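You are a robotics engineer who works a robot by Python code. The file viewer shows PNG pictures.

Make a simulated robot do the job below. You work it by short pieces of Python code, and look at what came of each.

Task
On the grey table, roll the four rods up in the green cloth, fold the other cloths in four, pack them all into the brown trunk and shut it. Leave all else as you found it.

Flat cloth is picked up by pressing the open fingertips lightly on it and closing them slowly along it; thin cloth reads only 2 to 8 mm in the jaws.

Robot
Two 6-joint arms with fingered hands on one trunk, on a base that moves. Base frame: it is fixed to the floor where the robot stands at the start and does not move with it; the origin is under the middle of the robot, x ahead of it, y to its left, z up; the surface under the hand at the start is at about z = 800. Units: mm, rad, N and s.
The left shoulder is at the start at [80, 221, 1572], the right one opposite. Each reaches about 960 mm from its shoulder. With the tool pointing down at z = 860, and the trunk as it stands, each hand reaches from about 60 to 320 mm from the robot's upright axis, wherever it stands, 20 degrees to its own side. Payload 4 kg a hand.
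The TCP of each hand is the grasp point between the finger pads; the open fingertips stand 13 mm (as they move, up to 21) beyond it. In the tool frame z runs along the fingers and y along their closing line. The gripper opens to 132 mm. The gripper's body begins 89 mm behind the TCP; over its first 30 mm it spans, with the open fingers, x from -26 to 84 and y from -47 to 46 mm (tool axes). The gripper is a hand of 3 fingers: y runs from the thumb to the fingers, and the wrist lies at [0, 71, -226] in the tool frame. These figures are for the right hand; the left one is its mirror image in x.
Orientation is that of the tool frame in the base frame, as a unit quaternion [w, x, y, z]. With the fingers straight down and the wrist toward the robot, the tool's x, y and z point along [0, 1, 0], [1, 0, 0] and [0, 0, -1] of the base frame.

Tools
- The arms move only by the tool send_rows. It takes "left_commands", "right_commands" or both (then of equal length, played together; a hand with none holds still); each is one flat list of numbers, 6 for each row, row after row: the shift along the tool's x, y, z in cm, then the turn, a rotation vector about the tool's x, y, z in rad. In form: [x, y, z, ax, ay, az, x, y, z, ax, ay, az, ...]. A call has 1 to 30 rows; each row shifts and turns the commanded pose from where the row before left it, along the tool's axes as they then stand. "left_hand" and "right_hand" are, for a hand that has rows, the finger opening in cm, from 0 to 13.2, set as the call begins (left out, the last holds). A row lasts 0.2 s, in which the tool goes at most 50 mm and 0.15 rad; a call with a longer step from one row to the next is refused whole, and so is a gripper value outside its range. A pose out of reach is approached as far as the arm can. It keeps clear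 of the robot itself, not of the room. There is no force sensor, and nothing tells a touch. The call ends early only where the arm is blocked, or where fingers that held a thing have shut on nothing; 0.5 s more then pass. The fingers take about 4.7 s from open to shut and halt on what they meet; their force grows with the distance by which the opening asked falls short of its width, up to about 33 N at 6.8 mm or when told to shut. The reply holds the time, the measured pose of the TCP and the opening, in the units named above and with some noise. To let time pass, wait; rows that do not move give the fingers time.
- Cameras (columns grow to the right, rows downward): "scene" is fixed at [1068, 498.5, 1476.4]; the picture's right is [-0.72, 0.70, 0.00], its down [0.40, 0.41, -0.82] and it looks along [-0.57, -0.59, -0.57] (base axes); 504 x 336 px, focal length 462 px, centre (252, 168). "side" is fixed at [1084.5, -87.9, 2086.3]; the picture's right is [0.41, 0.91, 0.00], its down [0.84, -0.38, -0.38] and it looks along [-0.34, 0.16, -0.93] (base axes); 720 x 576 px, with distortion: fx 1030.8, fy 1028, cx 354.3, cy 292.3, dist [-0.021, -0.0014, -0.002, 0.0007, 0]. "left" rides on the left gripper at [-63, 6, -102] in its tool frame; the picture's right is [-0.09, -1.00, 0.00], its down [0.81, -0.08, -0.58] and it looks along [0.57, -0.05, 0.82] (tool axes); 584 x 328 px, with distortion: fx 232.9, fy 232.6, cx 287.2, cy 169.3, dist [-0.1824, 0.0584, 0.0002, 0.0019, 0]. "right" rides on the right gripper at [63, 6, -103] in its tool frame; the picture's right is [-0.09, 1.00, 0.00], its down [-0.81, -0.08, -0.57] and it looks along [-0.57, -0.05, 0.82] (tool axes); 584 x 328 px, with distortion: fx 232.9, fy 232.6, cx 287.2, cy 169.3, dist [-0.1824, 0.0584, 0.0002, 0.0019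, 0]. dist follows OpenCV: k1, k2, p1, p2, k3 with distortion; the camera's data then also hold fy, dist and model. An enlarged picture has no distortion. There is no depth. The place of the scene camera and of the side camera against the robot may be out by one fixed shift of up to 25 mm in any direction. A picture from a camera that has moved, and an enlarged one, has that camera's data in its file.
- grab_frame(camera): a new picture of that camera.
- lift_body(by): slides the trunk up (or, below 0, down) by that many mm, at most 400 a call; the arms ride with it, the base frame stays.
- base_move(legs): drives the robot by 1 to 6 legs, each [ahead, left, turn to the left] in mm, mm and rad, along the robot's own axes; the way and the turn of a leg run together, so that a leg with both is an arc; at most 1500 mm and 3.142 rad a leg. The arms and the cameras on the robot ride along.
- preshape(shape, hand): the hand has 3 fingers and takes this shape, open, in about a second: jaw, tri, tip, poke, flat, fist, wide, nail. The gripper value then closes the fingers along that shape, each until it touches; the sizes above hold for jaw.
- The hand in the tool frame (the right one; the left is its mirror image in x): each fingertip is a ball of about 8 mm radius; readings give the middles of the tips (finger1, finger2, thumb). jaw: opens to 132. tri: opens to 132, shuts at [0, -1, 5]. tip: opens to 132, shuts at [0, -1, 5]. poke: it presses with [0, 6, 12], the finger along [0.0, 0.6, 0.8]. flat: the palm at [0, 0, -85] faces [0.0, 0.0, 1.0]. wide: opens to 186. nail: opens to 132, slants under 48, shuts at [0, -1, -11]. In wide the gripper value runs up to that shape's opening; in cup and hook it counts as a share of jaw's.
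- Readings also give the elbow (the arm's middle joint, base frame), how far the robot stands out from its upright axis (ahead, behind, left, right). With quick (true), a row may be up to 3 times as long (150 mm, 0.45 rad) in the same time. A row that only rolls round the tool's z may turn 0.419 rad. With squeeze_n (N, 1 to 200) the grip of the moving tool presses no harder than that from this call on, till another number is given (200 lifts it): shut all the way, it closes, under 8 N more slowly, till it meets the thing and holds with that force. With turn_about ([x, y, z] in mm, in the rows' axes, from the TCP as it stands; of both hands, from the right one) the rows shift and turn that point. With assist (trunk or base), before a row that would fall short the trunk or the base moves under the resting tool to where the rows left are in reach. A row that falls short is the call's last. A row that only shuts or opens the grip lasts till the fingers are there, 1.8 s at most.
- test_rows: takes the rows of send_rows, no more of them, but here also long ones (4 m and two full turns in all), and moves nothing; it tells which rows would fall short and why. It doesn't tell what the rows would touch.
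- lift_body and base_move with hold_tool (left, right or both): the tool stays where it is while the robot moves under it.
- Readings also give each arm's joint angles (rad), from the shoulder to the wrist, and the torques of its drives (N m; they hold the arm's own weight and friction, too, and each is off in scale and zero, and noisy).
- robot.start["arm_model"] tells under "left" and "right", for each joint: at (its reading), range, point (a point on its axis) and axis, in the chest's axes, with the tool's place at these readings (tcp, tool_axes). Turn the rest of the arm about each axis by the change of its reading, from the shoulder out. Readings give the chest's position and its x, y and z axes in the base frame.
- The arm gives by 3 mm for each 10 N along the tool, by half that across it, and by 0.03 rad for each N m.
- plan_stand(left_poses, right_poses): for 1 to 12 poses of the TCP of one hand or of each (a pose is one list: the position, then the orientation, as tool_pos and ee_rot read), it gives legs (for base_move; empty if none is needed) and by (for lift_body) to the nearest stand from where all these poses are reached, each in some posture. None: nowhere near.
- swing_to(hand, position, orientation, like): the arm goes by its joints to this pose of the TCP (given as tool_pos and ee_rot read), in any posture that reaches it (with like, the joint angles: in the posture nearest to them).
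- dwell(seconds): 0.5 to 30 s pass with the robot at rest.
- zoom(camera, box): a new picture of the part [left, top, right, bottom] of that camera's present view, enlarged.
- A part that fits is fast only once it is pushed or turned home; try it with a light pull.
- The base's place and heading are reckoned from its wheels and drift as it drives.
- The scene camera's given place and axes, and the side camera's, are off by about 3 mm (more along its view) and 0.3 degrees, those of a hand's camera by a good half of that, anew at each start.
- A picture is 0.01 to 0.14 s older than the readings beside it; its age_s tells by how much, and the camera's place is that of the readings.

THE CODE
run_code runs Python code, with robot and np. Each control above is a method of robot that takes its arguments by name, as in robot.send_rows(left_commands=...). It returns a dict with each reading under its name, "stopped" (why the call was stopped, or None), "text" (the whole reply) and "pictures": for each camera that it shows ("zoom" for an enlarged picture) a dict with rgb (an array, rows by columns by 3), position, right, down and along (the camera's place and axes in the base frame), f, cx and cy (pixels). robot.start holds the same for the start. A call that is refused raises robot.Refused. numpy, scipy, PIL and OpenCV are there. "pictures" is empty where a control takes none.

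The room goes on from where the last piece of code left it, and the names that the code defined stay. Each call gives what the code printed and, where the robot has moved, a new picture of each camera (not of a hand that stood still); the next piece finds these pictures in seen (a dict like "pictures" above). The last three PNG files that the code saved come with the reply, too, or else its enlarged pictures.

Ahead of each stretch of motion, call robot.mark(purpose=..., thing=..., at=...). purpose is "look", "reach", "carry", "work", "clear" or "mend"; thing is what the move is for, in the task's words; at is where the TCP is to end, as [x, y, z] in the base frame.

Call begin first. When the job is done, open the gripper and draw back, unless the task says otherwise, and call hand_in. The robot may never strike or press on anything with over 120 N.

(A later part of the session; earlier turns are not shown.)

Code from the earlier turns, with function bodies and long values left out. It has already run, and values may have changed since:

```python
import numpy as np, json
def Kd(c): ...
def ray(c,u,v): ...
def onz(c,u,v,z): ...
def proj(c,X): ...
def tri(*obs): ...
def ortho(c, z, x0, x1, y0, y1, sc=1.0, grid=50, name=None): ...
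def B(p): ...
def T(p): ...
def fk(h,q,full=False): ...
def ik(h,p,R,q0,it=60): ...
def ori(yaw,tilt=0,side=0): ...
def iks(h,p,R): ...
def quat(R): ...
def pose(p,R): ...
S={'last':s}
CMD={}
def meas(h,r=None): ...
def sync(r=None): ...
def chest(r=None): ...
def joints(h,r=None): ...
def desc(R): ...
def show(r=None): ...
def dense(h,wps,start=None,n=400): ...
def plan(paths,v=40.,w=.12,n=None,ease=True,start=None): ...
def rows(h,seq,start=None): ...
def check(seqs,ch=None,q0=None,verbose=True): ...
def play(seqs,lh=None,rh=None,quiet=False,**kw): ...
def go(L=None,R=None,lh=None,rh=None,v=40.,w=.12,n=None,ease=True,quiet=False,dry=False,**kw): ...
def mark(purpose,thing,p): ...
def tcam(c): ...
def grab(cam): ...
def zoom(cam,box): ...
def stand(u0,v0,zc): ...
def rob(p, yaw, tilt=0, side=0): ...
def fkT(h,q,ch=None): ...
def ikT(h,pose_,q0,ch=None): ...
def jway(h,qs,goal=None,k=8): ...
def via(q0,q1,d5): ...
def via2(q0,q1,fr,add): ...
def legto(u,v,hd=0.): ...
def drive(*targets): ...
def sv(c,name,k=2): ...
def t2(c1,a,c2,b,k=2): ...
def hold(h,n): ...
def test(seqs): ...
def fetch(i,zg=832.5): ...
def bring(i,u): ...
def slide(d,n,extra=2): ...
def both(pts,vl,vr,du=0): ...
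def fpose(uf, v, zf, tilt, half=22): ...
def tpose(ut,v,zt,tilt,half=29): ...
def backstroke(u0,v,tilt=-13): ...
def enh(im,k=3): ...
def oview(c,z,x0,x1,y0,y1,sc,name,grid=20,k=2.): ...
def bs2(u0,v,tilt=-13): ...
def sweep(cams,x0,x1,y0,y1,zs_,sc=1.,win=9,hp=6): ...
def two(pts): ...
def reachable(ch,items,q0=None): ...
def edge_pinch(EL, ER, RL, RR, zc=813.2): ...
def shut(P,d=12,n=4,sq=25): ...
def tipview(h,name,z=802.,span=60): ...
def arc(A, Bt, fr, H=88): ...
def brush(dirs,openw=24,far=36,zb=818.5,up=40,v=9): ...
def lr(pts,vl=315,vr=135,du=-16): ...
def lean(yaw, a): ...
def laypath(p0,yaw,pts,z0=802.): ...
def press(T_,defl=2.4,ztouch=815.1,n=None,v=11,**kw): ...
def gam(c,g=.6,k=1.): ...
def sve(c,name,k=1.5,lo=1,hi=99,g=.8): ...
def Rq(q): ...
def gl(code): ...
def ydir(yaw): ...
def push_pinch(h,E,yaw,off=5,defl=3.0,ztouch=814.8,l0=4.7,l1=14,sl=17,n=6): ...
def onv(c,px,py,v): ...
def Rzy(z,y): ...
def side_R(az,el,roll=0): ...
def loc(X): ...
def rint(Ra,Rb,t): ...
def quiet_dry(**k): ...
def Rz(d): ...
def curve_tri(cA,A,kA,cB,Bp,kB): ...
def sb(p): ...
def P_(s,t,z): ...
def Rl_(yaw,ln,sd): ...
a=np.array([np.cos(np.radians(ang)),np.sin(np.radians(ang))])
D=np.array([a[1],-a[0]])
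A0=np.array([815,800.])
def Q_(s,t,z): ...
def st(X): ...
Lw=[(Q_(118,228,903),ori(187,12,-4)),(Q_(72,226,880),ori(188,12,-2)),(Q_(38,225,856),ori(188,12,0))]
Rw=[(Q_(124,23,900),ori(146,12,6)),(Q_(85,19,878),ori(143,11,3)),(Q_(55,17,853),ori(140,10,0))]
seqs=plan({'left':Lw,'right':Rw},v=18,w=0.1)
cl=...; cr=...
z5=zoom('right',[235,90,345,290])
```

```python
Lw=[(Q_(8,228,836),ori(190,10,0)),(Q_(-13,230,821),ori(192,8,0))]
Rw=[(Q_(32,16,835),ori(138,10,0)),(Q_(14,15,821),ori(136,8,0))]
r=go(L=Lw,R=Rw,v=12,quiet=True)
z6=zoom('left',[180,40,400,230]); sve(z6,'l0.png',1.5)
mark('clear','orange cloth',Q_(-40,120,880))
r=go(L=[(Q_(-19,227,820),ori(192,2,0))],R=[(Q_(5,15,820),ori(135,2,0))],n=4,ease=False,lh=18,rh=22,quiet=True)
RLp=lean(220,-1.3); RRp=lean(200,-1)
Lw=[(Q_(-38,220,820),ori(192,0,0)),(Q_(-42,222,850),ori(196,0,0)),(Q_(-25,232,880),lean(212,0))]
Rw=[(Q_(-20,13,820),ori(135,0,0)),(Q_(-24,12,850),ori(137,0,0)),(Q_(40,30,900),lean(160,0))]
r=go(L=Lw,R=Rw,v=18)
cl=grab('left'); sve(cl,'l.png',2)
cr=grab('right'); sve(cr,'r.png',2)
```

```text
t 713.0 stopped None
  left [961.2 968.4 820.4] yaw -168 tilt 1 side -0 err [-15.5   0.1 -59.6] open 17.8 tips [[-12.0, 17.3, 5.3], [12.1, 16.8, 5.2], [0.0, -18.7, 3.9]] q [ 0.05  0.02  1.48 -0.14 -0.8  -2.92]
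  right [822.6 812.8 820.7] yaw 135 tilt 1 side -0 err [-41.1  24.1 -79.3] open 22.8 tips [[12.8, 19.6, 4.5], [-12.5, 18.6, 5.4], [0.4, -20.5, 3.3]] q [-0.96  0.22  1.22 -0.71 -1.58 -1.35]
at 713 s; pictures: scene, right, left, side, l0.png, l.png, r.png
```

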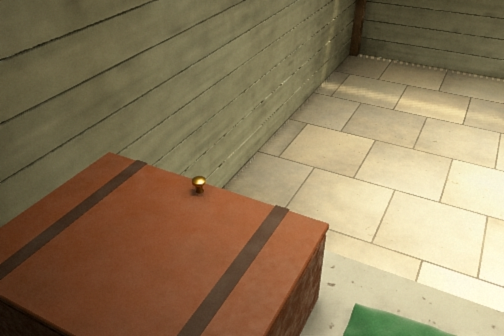

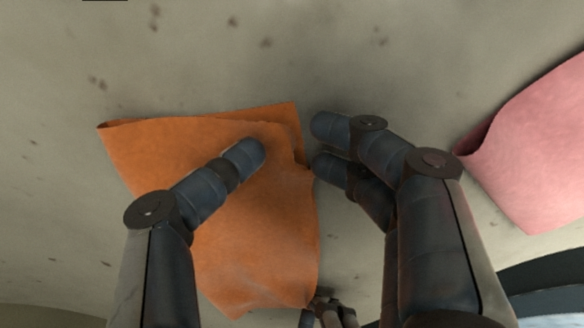

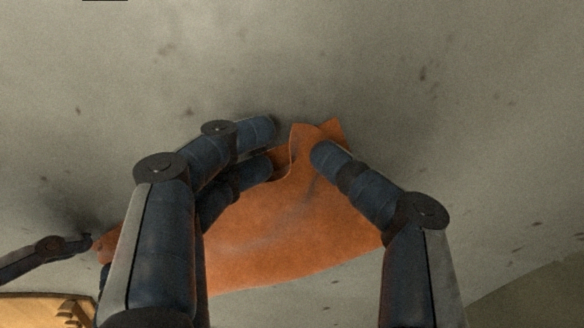

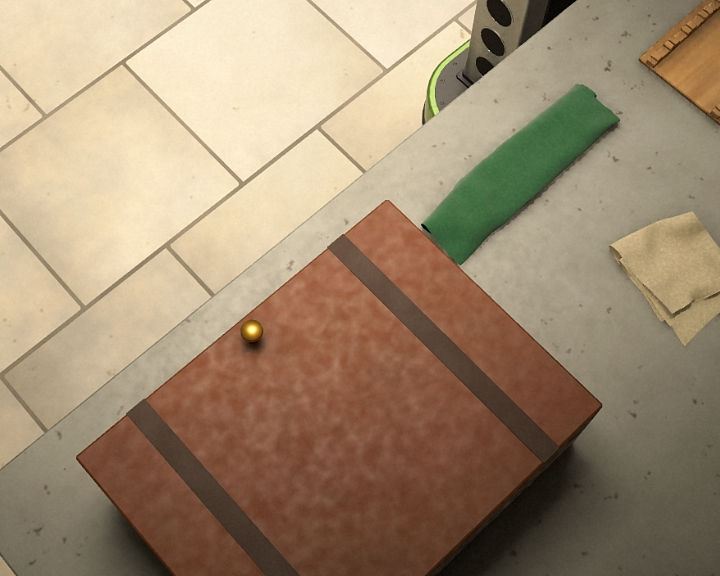

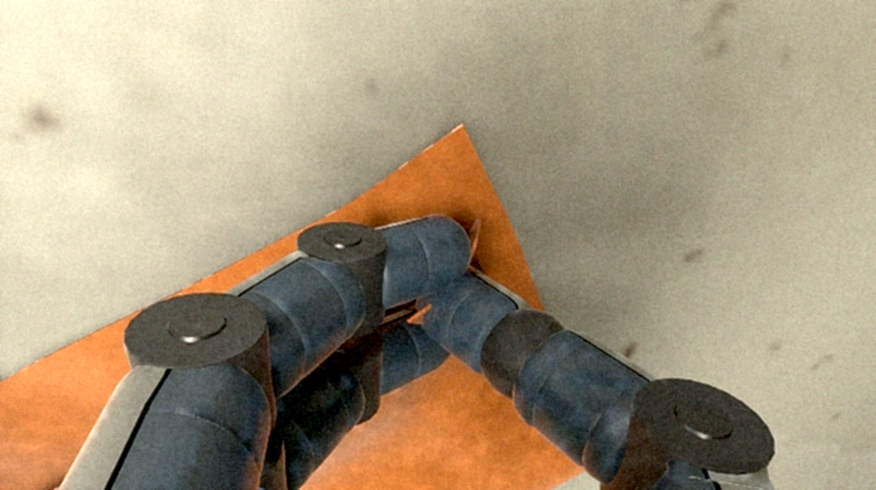

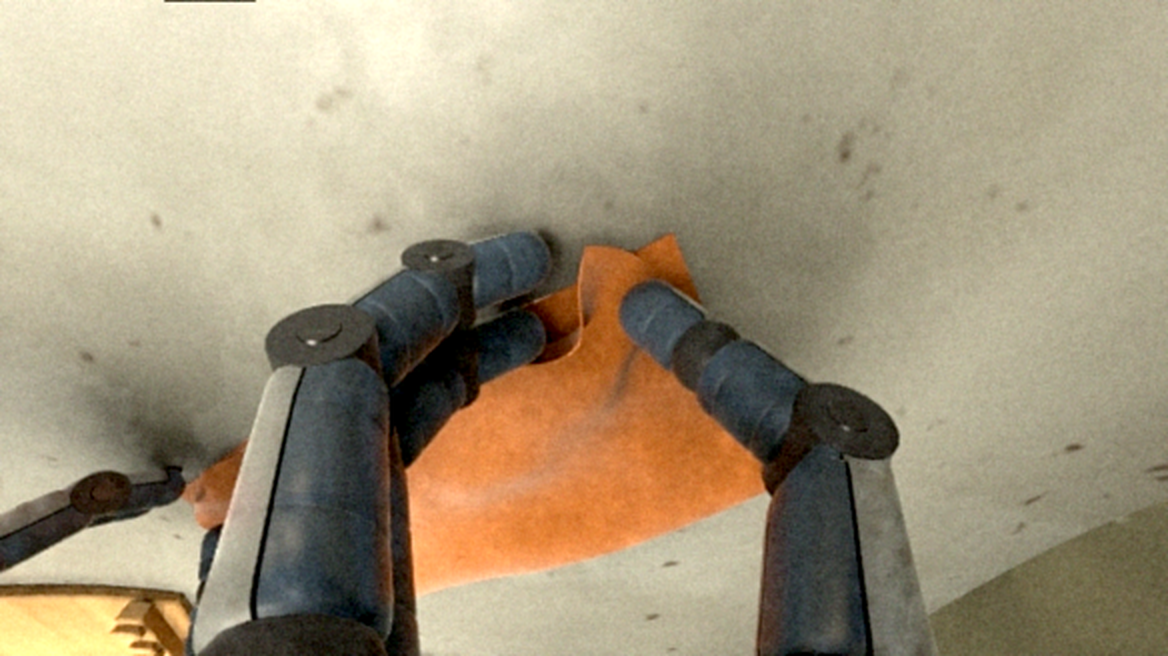

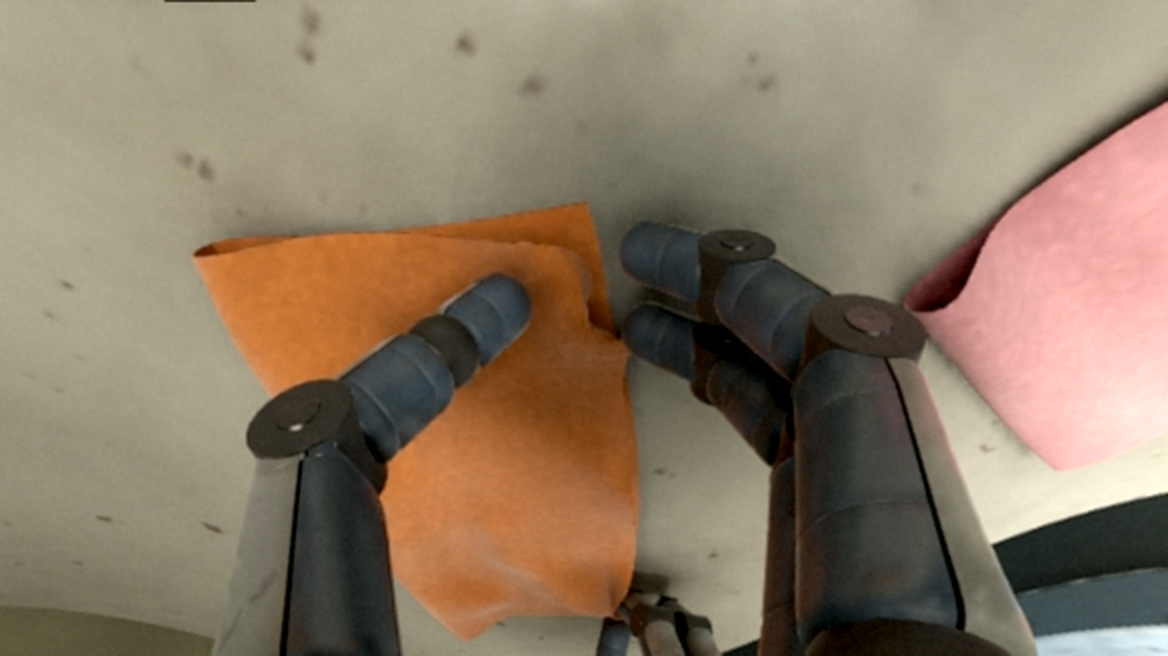

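```python
print(S['last']['text'][:900])
for h in ('left','right'): CMD[h]=meas(h)
print(st(CMD['left'][0]),st(CMD['right'][0]))
z5=zoom('right',[230,90,345,200]); sve(z5,'r.png',1.6)
z6=zoom('left',[240,100,370,210]); sve(z6,'l.png',1.6)
```

```text
time_s: 713.0
left_tool_pos: [614.9, 1218.0, 820.4]
left_ee_rot: [-0.004, 0.866, -0.5, 0.005]
left_opening: 17.8
left_shape: jaw
left_fingertips: [[-12.0, 17.3, 5.3], [12.1, 16.8, 5.2], [0.0, -18.7, 3.9]]
left_joint angles: [0.052, 0.019, 0.0, 1.478, -0.141, -0.798, -2.92]
left_joint torques: [2.02, 6.34, 1.62, 11.16, 0.04, 0.18, -0.01]
left_elbow: [233.0, 1059.0, 1109.0]
right_tool_pos: [531.2, 1027.2, 820.7]
right_ee_rot: [0.011, -0.521, 0.853, -0.005]
right_opening: 22.8
right_shape: jaw
right_fingertips: [[12.8, 19.6, 4.5], [-12.5, 18.6, 5.4], [0.4, -20.5, 3.3]]
right_joint angles: [-0.958, 0.223, 0.0, 1.223, -0.709, -1.58, -1.347]
right_joint torques: [-0.42, 13.22, 1.25, 9.31, -0.39, -0.02, 0.38]
right_elbow: [363.0, 738.0, 1126.0]
right hand out of reach, approached as far as the arm can: row 2 (row 2: the arm would meet the other arm; short by 12.0 mm and 0.017 rad)
left joints a
(-35.0, 220.2) (-4.9, 14.1)
at 713 s; pictures: r.png, l.png
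```

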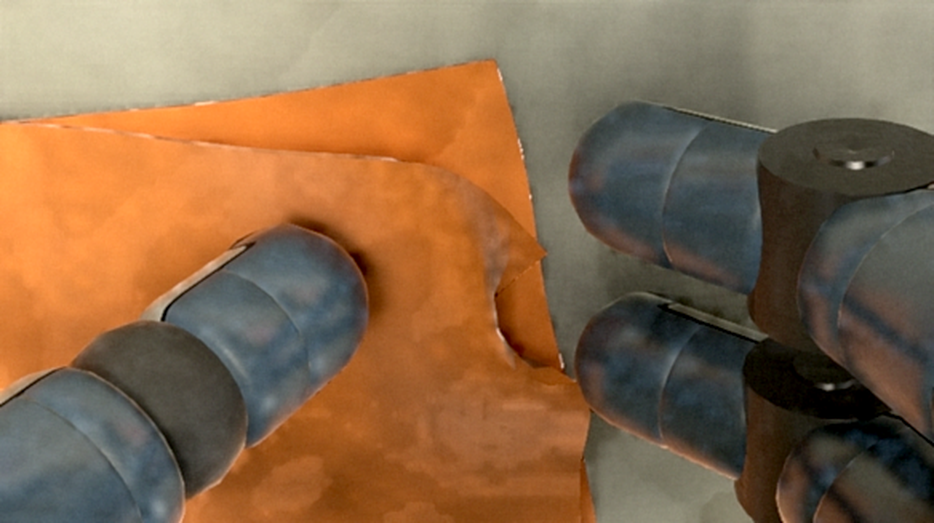

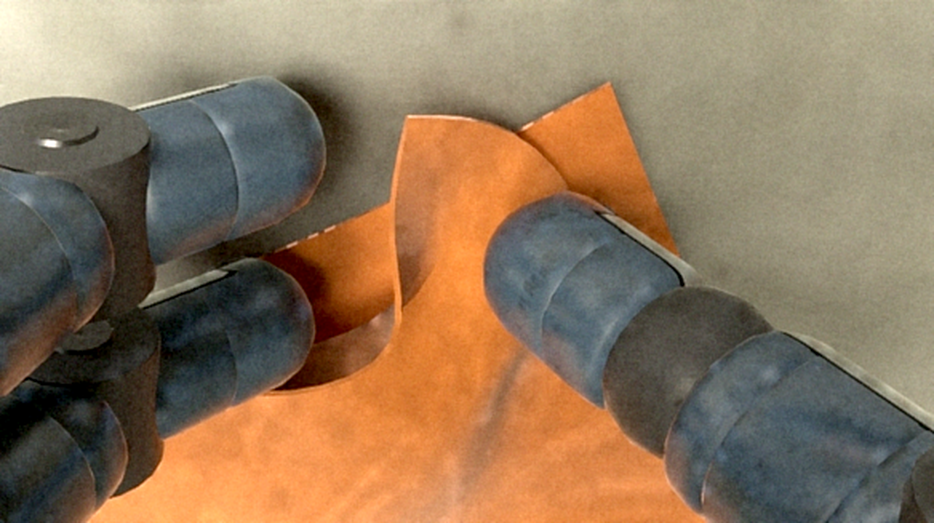

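```python
pl=CMD['left'][0]
Lw=[(pl+[0,0,12],lean(194,0)),(pl+[5,3,35],lean(200,0)),(Q_(-25,245,880),lean(212,0))]
Rw=[(Q_(-10,0,817.5),ori(135,0,0)),(Q_(-15,-16,818),ori(135,0,0)),(Q_(20,-10,885),lean(150,0))]
seqs=plan({'left':Lw,'right':Rw},v=12,w=0.1); check(seqs)
if test(seqs):
    r=play(seqs,lh=30)
    cl=grab('left'); sve(cl,'l.png',2)
    cr=grab('right'); sve(cr,'r.png',2)
```

```text
left 12 rows; ik err 0.0 margins [1.82 1.19 1.   2.47 0.94 0.09] max dq 0.06 end [ 0.01  0.12  1.54 -0.39 -1.07 -2.51]
right 12 rows; ik err 0.0 margins [0.89 1.23 0.97 2.16 0.4  1.25] max dq 0.07 end [-0.89  0.08  1.59 -0.69 -1.55 -1.76]
every row is in reach
t 715.9 stopped None
  left [986.4 976.5 879.6] yaw -148 tilt -0 side -0 err [-0.2 -0.2 -0.4] open 29.0 tips [[-12.0, 22.5, 4.9], [11.8, 23.0, 6.0], [0.6, -23.8, 4.0]] q [ 0.01  0.11  1.55 -0.39 -1.08 -2.51]
  right [820.3 777.6 885.1] yaw 150 tilt 0 side 0 err [ 0.1 -0.7  0.1] open 22.8 tips [[12.8, 19.6, 4.5], [-12.5, 18.6, 5.4], [0.4, -20.5, 3.3]] q [-0.9   0.07  1.61 -0.69 -1.56 -1.75]
at 716 s; pictures: scene, right, left, side, l.png, r.png
```

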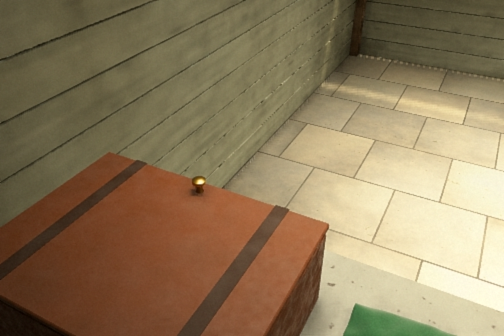

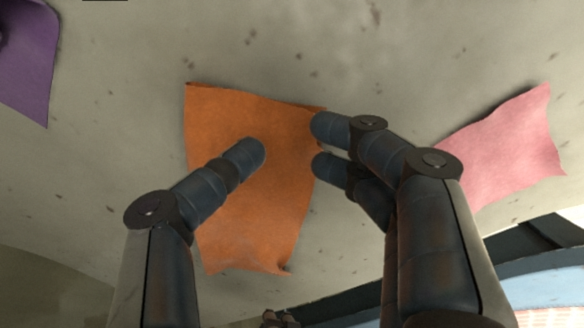

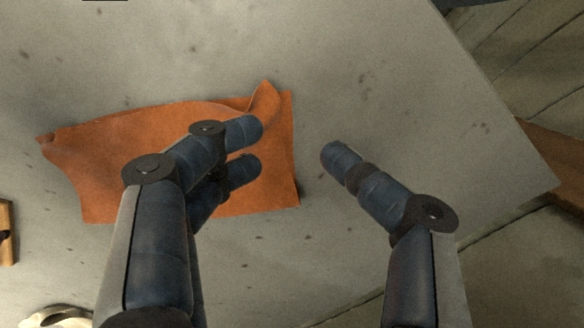

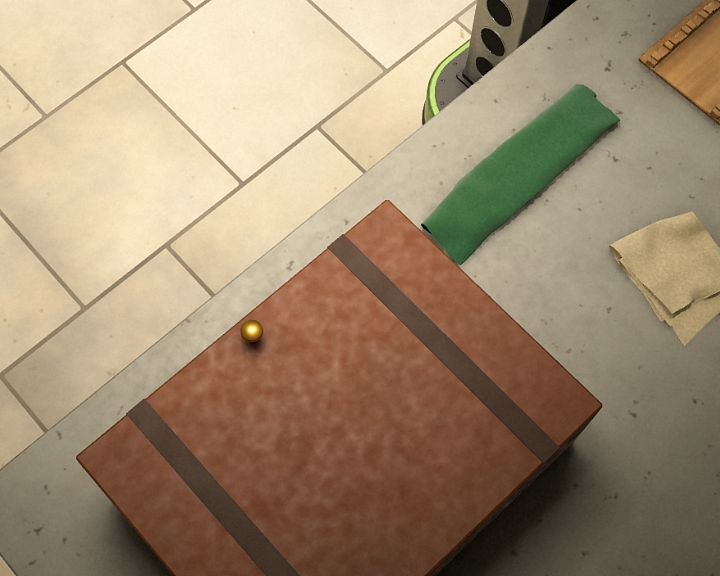

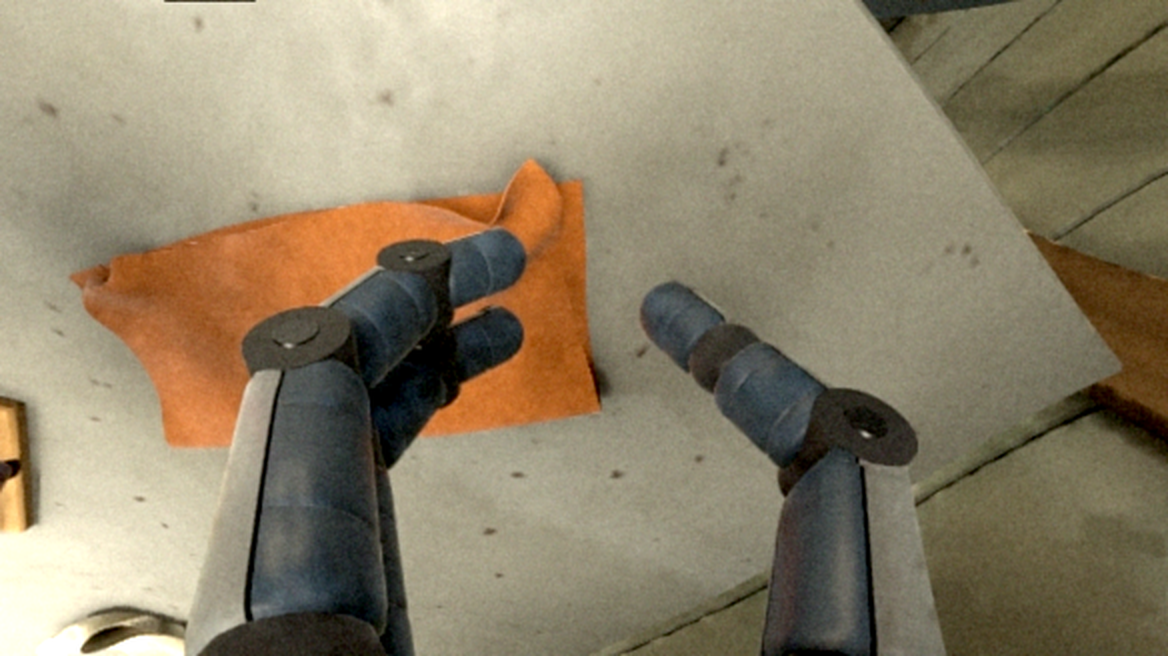

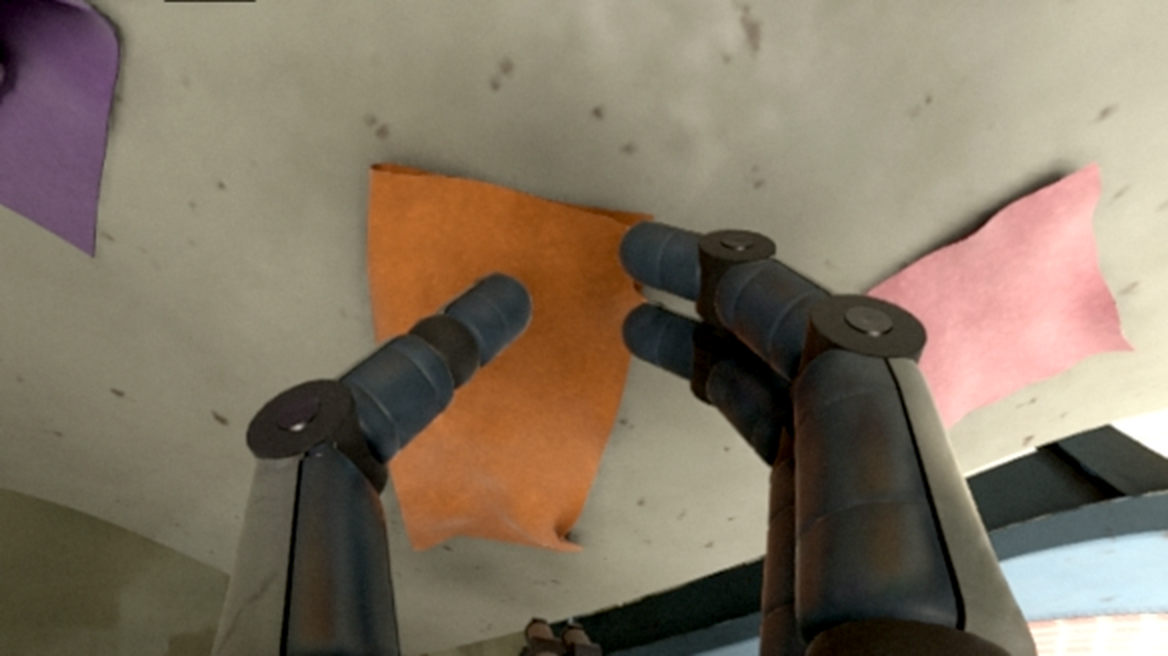

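```python
z6=zoom('left',[195,60,330,225]); sve(z6,'l.png',1.8)
z5=zoom('right',[190,235,310,295]); sve(z5,'r.png',1.8)
oview(cl,803,900,1120,840,1020,5,'ol.png',grid=10)
print('B',tri((cl,532/2,159/2),(cr,582/2,549/2)))
for n_,q in [("A'",(581,181)),('E',(600,411)),('end',(586,300)),('tube',(430,436)),('F',(168,446)),('A',(69,276)),('hem',(420,201))]:
    X=onz(cl,q[0]/2,q[1]/2,802); print(n_,X.round(0),st(X))
for n_,q,z in [('A',(655,215),802),('F',(372,167),806),('E',(417,549),806)]:
    X=onz(cr,q[0]/2,q[1]/2,z); print(n_,X.round(0),st(X))
```

```text
B (array([959.6, 985. , 808.9]), [0.3, 0.3])
A' [981. 988. 802.] (-37.3, 247.4)
E [1063.  898.  802.] (85.0, 253.1)
end [1015.  947.  802.] (16.5, 247.6)
tube [1000.  822.  802.] (102.1, 155.9)
F [860. 689. 802.] (114.6, -36.8)
A [800. 802. 802.] (-11.4, -10.6)
hem [933. 942. 802.] (-33.2, 182.2)
A [795. 800. 802.] (-12.8, -15.9)
F [874. 715. 806.] (103.4, -9.2)
E [1069.  922.  806.] (70.1, 273.1)
at 716 s; pictures: l.png, r.png, ol.png
```

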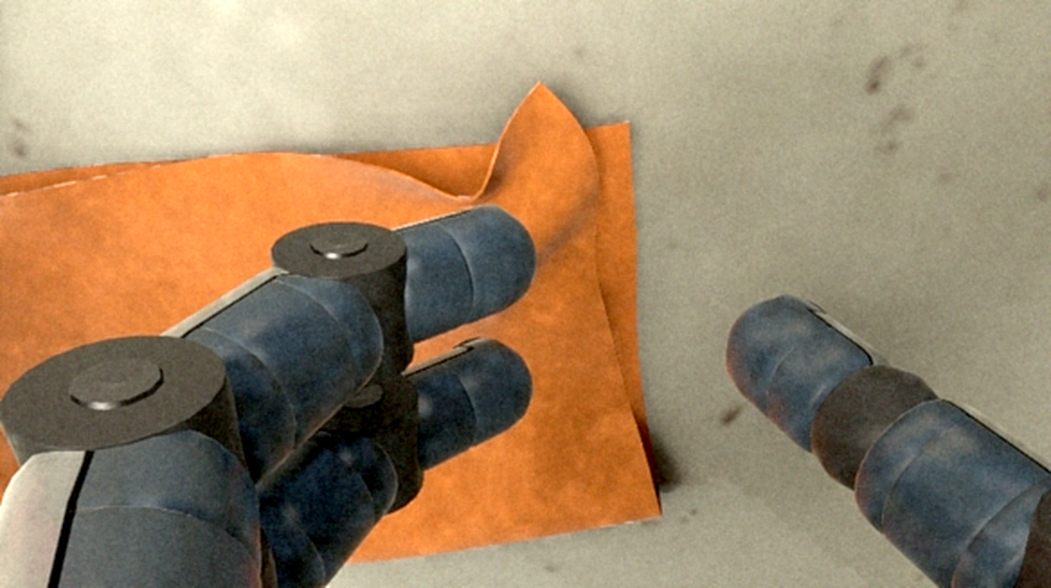

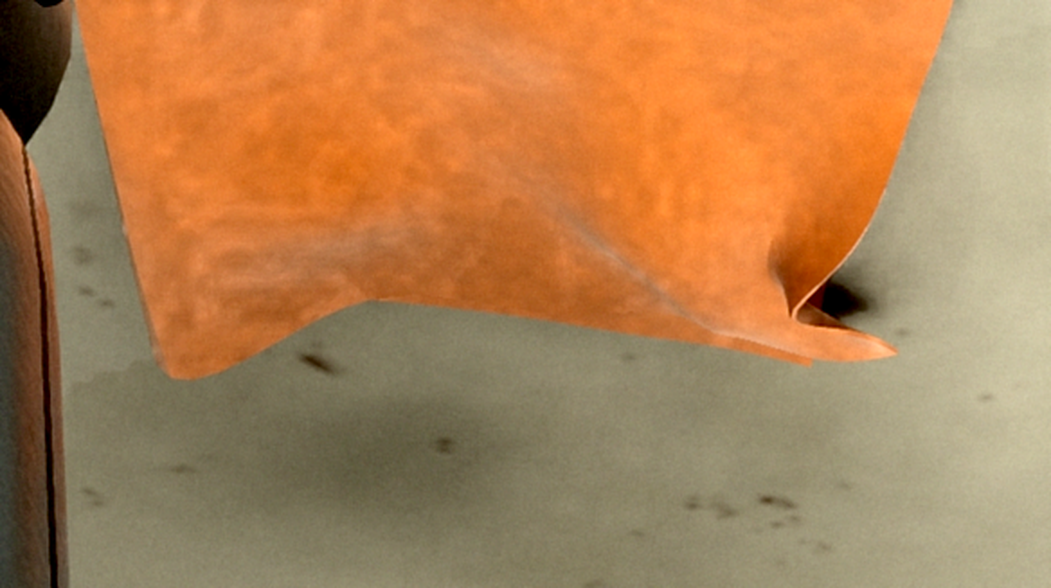

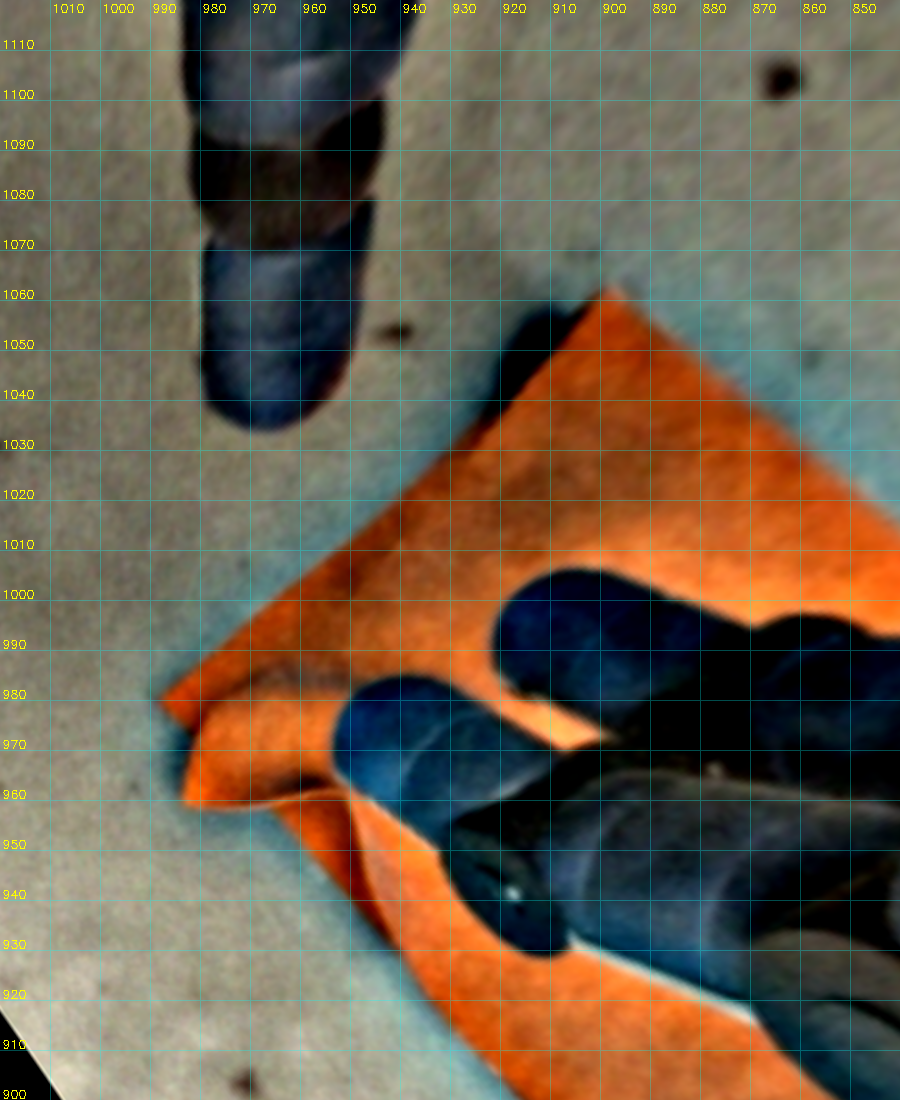

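```python
E=tri((z6,661/1.8,516/1.8),(z5,185/1.8,378/1.8)); print('E',E,st(E[0]))
mark('reach','orange cloth, far end',Q_(-11,223,815))
r=robot.lift_body(by=-150,hold_tool='both'); sync(r)
RL=lean(220,-1.3)
print(quiet_dry(L=[(Q_(-11,223,850),RL),(Q_(-11,223,813),RL)]))
for yaw in (200,206,212):
    RR=lean(yaw,-1)
    print(yaw,quiet_dry(R=[(Q_(80,150,890),lean(185,0)),(Q_(68,235,850),RR),(Q_(66,240,813),RR)]))
```

```text
E (array([1052.3,  910.2,  818.2]), [0.9, 0.9]) (68.1, 252.6)
left 5 rows; ik err 0.0 margins [1.81 1.3  0.69 2.41 0.52 0.38] max dq 0.09 end [-0.06  0.14  1.75 -0.45 -1.39 -2.42]
200 right 11 rows; ik err 0.0 margins [1.   1.33 0.63 2.16 0.16 0.24] max dq 0.21 end [-0.68  0.71  0.87 -0.26 -0.94 -2.73]
206 right 12 rows; ik err 0.0 margins [1.   1.33 0.64 2.16 0.16 0.11] max dq 0.16 end [-0.67  0.7   0.88 -0.17 -0.93 -2.87]
212 right 12 rows; ik err 3.7 margins [1.   1.33 0.65 2.16 0.17 0.  ] max dq 0.13 end [-0.66  0.7   0.89 -0.08 -0.92 -3.  ]
at 719 s; pictures: scene, side
```

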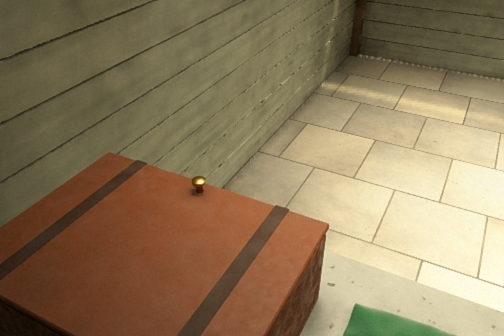

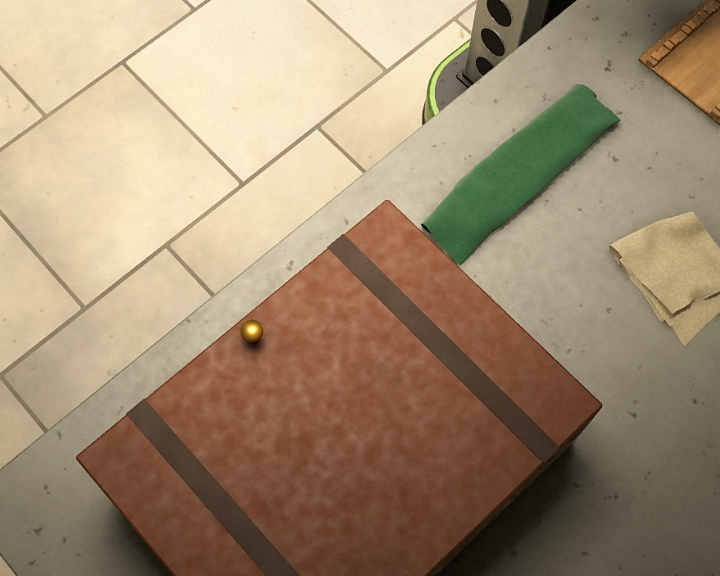

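```python
Lw=[(Q_(-13,223,845),RL)]; Rw=[(Q_(105,150,890),lean(190,0))]
seqs=plan({'left':Lw,'right':Rw},v=25,w=0.12); check(seqs)
if test(seqs):
    r=play(seqs,lh=30,rh=24,quiet=True)
    z6=zoom('left',[215,60,385,220]); sve(z6,'l0.png',1.6)
    cl=grab('left'); cr=grab('right'); sve(cr,'r.png',2)
    print(np.array(proj(z6,[981,988,802]))*1.6)
    show()
```

```text
left 10 rows; ik err 0.0 margins [1.82 1.31 0.68 2.42 0.54 0.34] max dq 0.03 end [-0.05  0.16  1.82 -0.44 -1.47 -2.46]
right 10 rows; ik err 0.0 margins [0.99 1.32 0.63 2.15 0.15 0.29] max dq 0.09 end [-0.63  0.46  1.52 -0.29 -1.35 -2.71]
every row is in reach
[[565.35147006 117.12197661]]
t 721.2 stopped None
  left [977.3 953.  844.1] yaw -140 tilt -1 side -1 err [-0.1 -0.3 -0.9] open 29.0 tips [[-12.0, 22.5, 4.9], [11.8, 23.0, 6.0], [0.6, -23.8, 4.0]] q [-0.06  0.15  1.84 -0.45 -1.47 -2.46]
  right [996.8 815.2 889. ] yaw -170 tilt -0 side -0 err [-0.6 -0.8 -1. ] open 24.2 tips [[12.3, 20.3, 5.0], [-11.8, 19.2, 4.9], [0.0, -21.0, 3.7]] q [-0.64  0.45  1.54 -0.3  -1.36 -2.71]
at 721 s; pictures: scene, right, left, side, l0.png, r.png
```

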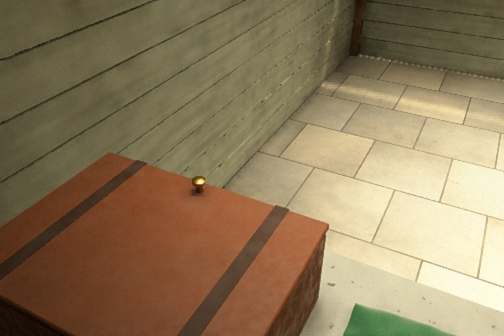

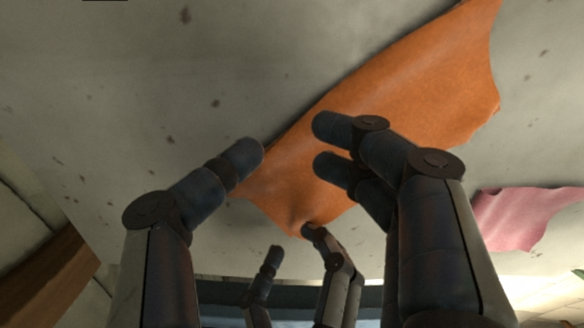

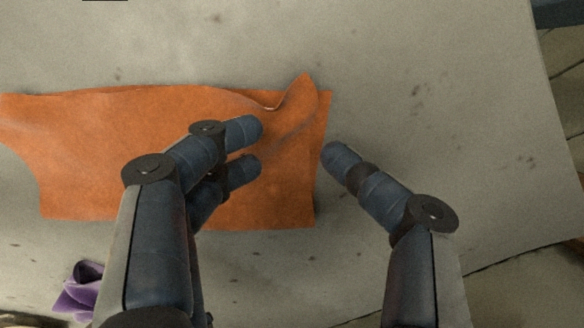

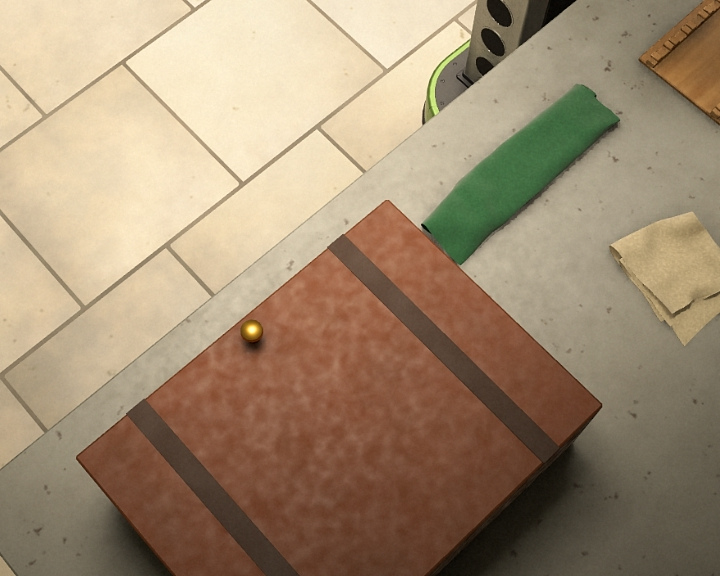

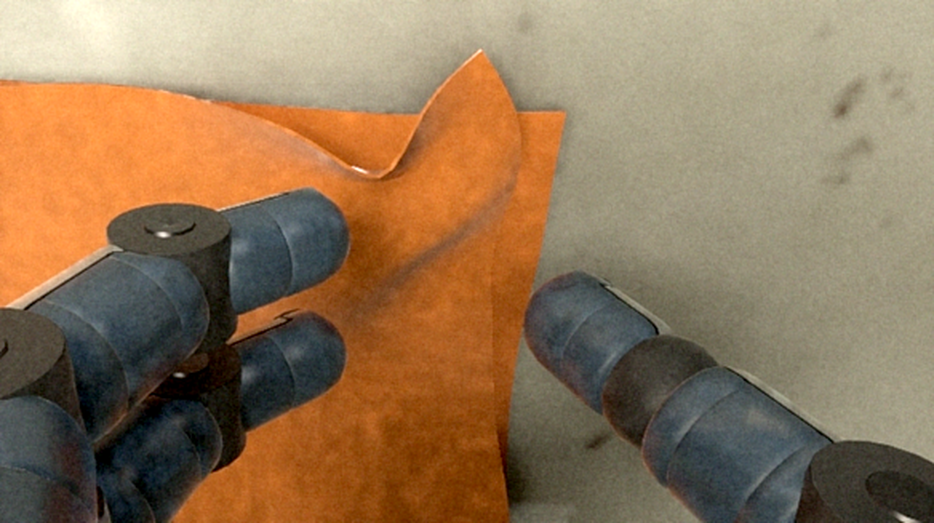

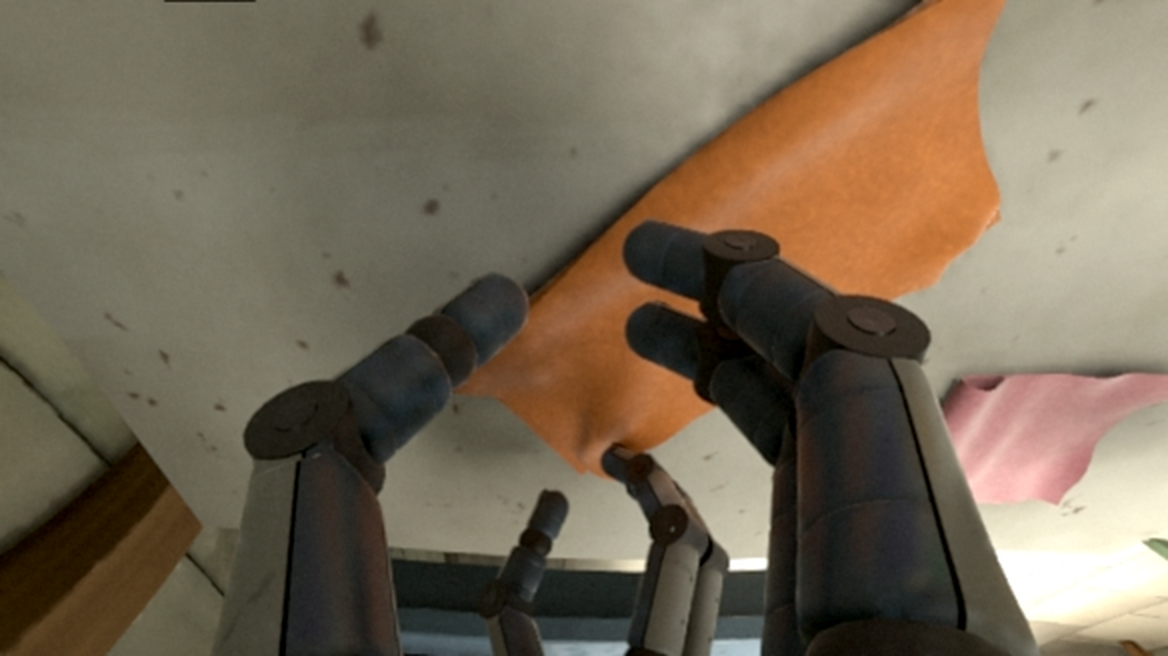

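```python
for q in [(565,112),(545,225),(517,170),(495,260)]: X=onz(z6,q[0]/1.6,q[1]/1.6,802); print(st(X))
q=Q_(-14,222.5,0)
r=press({'left':(q[0],q[1],RL)},defl=2.4,ztouch=815.4)
z6=zoom('left',[215,70,385,220]); sve(z6,'l0.png',1.5)
r=play(slide({'left':np.array([-a[0]*14.5,-a[1]*14.5,-0.2])},5,2),lh=0,squeeze_n=30,quiet=True)
z6=zoom('left',[215,70,385,220]); sve(z6,'l1.png',1.5)
RLh=Rl_(220,0,-17)
Lw=[(Q_(-16,207,836),RLh)]; Rw=[(Q_(88,222,865),lean(203,-1))]
seqs=plan({'left':Lw,'right':Rw},v=15,w=0.08); check(seqs)
if test(seqs):
    r=play(seqs)
    cr=grab('right'); sve(cr,'r.png',2)
```

```text
(-38.3, 247.7)
(-14.2, 248.3)
(-25.7, 240.3)
(-4.8, 238.8)
left free [-0.1 -0.3 -0.9] cmd z 813.9 meas [977.1 954.2 815.3] give 2.3
left 8 rows; ik err 0.0 margins [1.8  1.14 0.6  2.42 0.61 0.6 ] max dq 0.04 end [ 0.05 -0.01  1.97 -0.23 -1.24 -2.39]
right 8 rows; ik err 0.0 margins [1.23 1.52 1.06 2.58 0.67 0.12] max dq 0.07 end [-0.64  0.64  1.14 -0.16 -1.12 -2.88]
every row is in reach
t 727.1 stopped None
  left [963.6 945.4 835.1] yaw -140 tilt 11 side -13 err [ 0.3  0.1 -0.9] open 0.0 tips [[-12.3, 2.6, 4.9], [12.0, 4.5, 4.4], [-0.2, -6.0, 3.2]] q [ 0.04 -0.02  1.98 -0.23 -1.24 -2.39]
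  right [1041.6  874.6  864.1] yaw -157 tilt -1 side -0 err [-0.1 -0.6 -0.9] open 24.2 tips [[12.3, 20.3, 5.0], [-11.8, 19.2, 4.9], [0.0, -21.0, 3.7]] q [-0.64  0.63  1.17 -0.17 -1.14 -2.88]
at 727 s; pictures: scene, right, left, side, l0.png, l1.png, r.png
```

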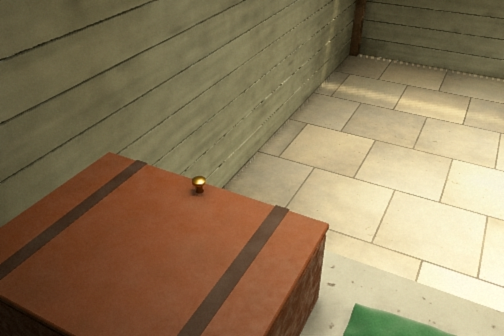

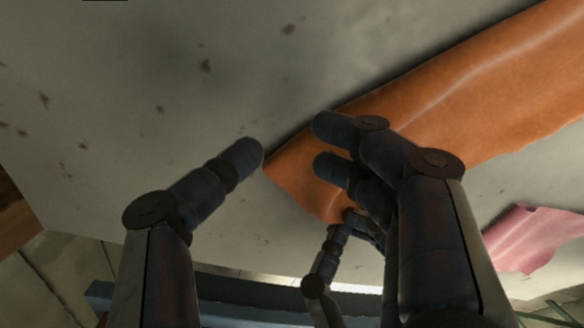

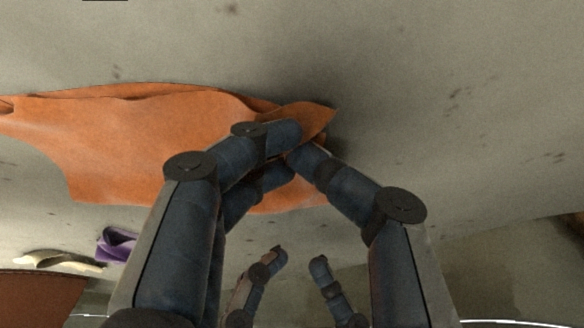

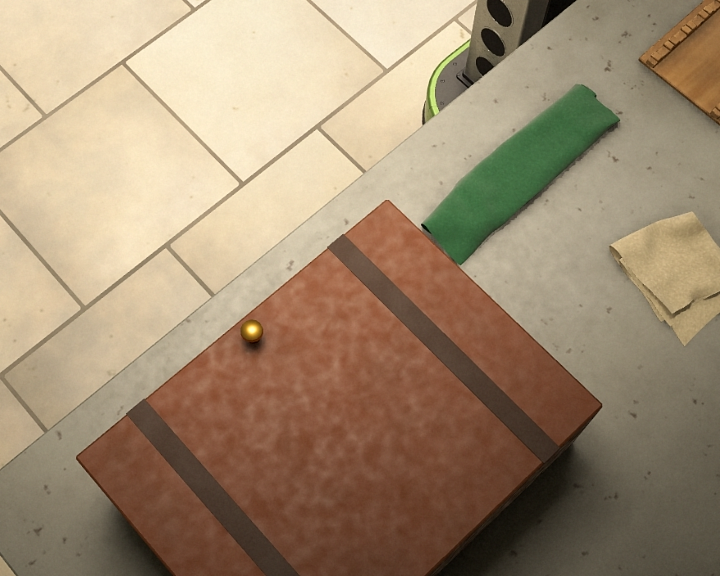

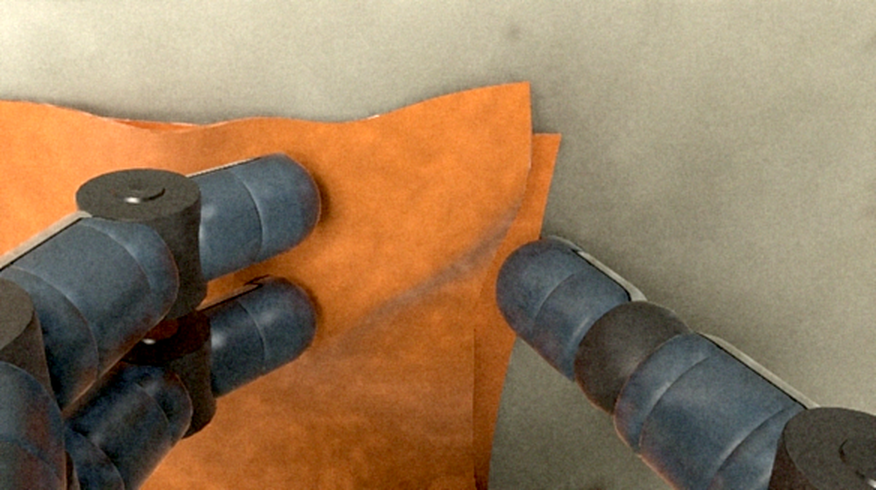

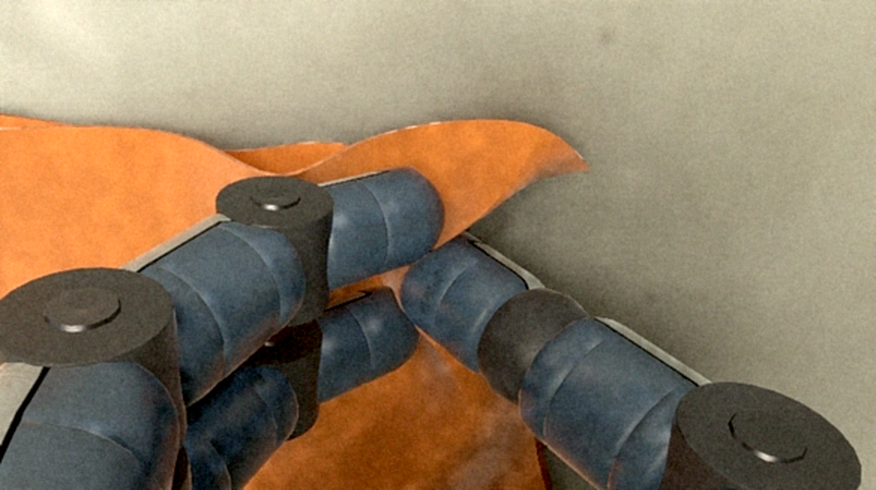

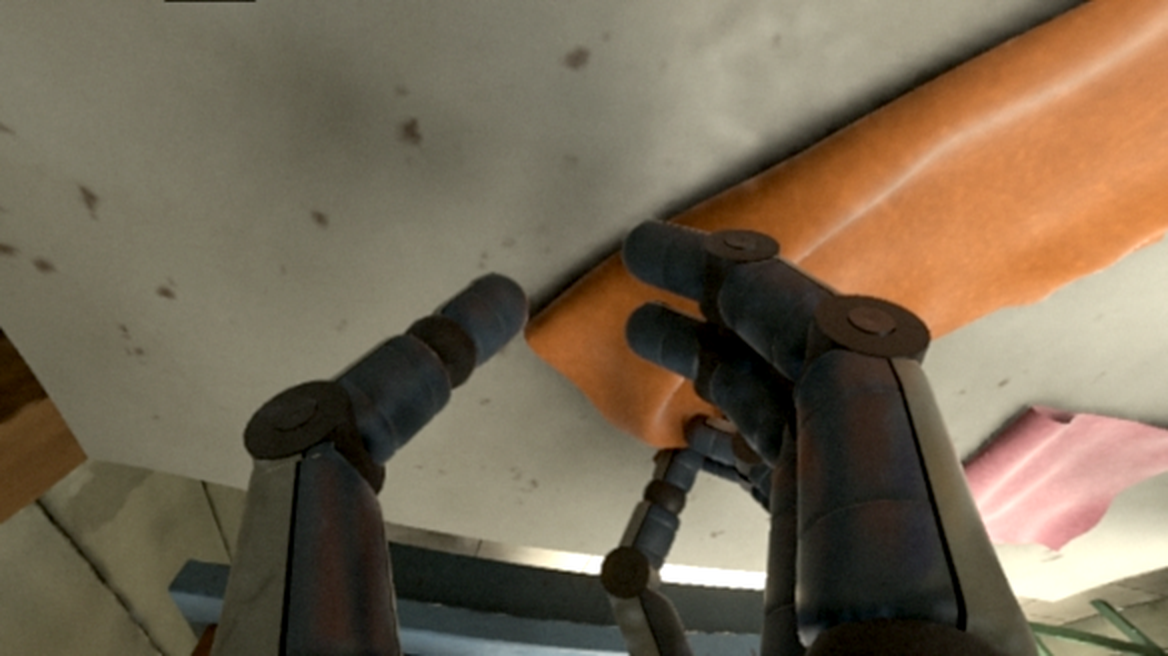

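```python
z6=zoom('left',[190,70,360,225]); sve(z6,'l.png',1.9,g=0.7)
z5=zoom('right',[250,140,390,250]); sve(z5,'r.png',1.9,g=0.7)
```

```text
at 727 s; pictures: l.png, r.png
```

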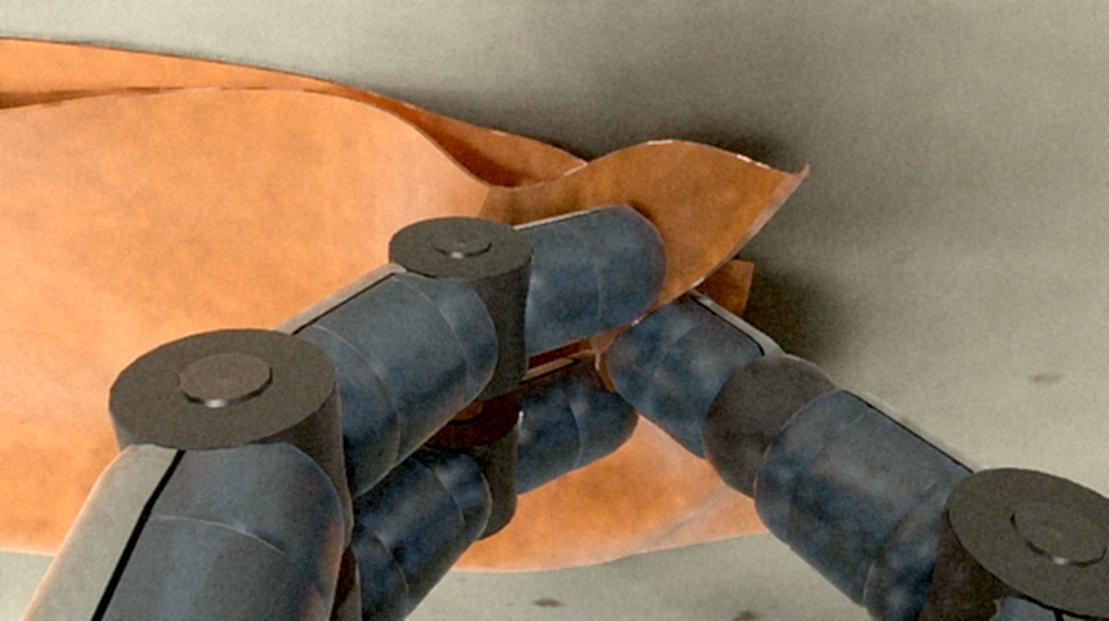

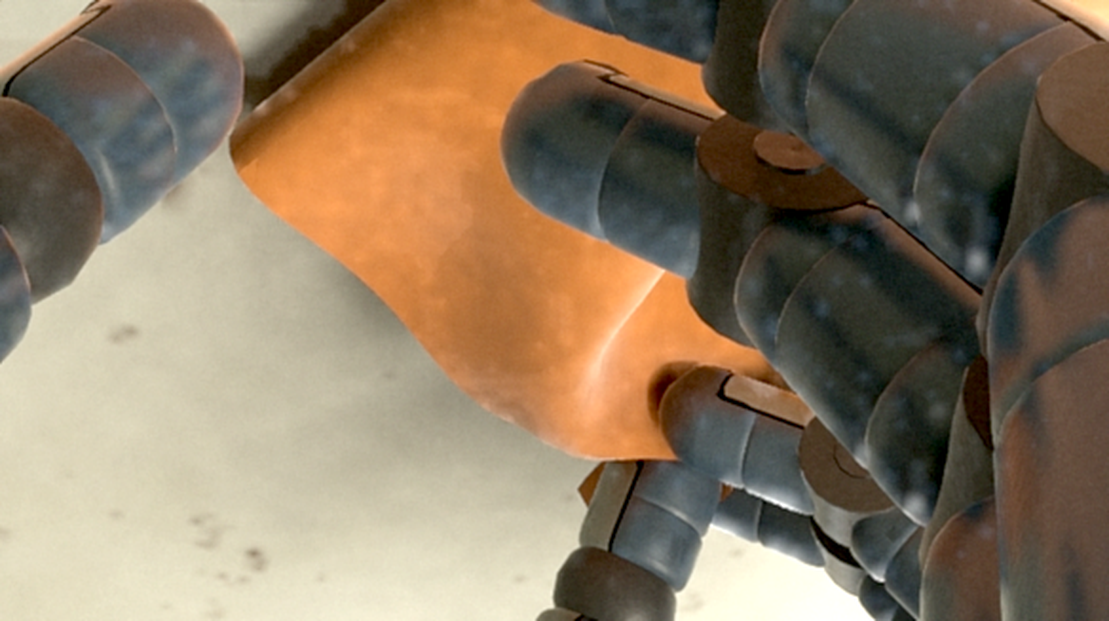

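```python
for z in (802,815,825): X=onz(z6,755/1.9,262/1.9,z); print(z,X.round(0),st(X))
print('hem',[st(onz(z6,q[0]/1.9,q[1]/1.9,802)) for q in [(0,40),(330,80),(585,160)]])
p1=z6
r=go(L=[(Q_(-16,200,862),RLh)],v=12)
z6=zoom('left',[190,40,370,225]); sve(z6,'l.png',1.9,g=0.7)
z5=zoom('right',[250,140,390,280]); sve(z5,'r.png',1.9,g=0.7)
```

```text
802 [990. 954. 802.] (-5.1, 233.3)
815 [980. 961. 815.] (-17.0, 229.6)
825 [972. 966. 825.] (-26.1, 226.8)
hem [(-34.5, 120.7), (-33.0, 165.6), (-23.1, 202.8)]
t 728.7 stopped None
  left [957.7 940.8 860.7] yaw -140 tilt 11 side -13 err [-0.2 -0.  -1.3] open 0.0 tips [[-12.3, 2.6, 4.9], [12.0, 4.5, 4.4], [-0.2, -6.0, 3.2]] q [ 0.03 -0.02  2.06 -0.23 -1.32 -2.4 ]
  right [1041.6  874.6  864. ] yaw -157 tilt -1 side -0 err [-0.1 -0.6 -1. ] open 24.2 tips [[12.3, 20.3, 5.0], [-11.8, 19.2, 4.9], [0.0, -21.0, 3.7]] q [-0.64  0.63  1.17 -0.17 -1.14 -2.88]
at 729 s; pictures: scene, left, side, l.png, r.png
```

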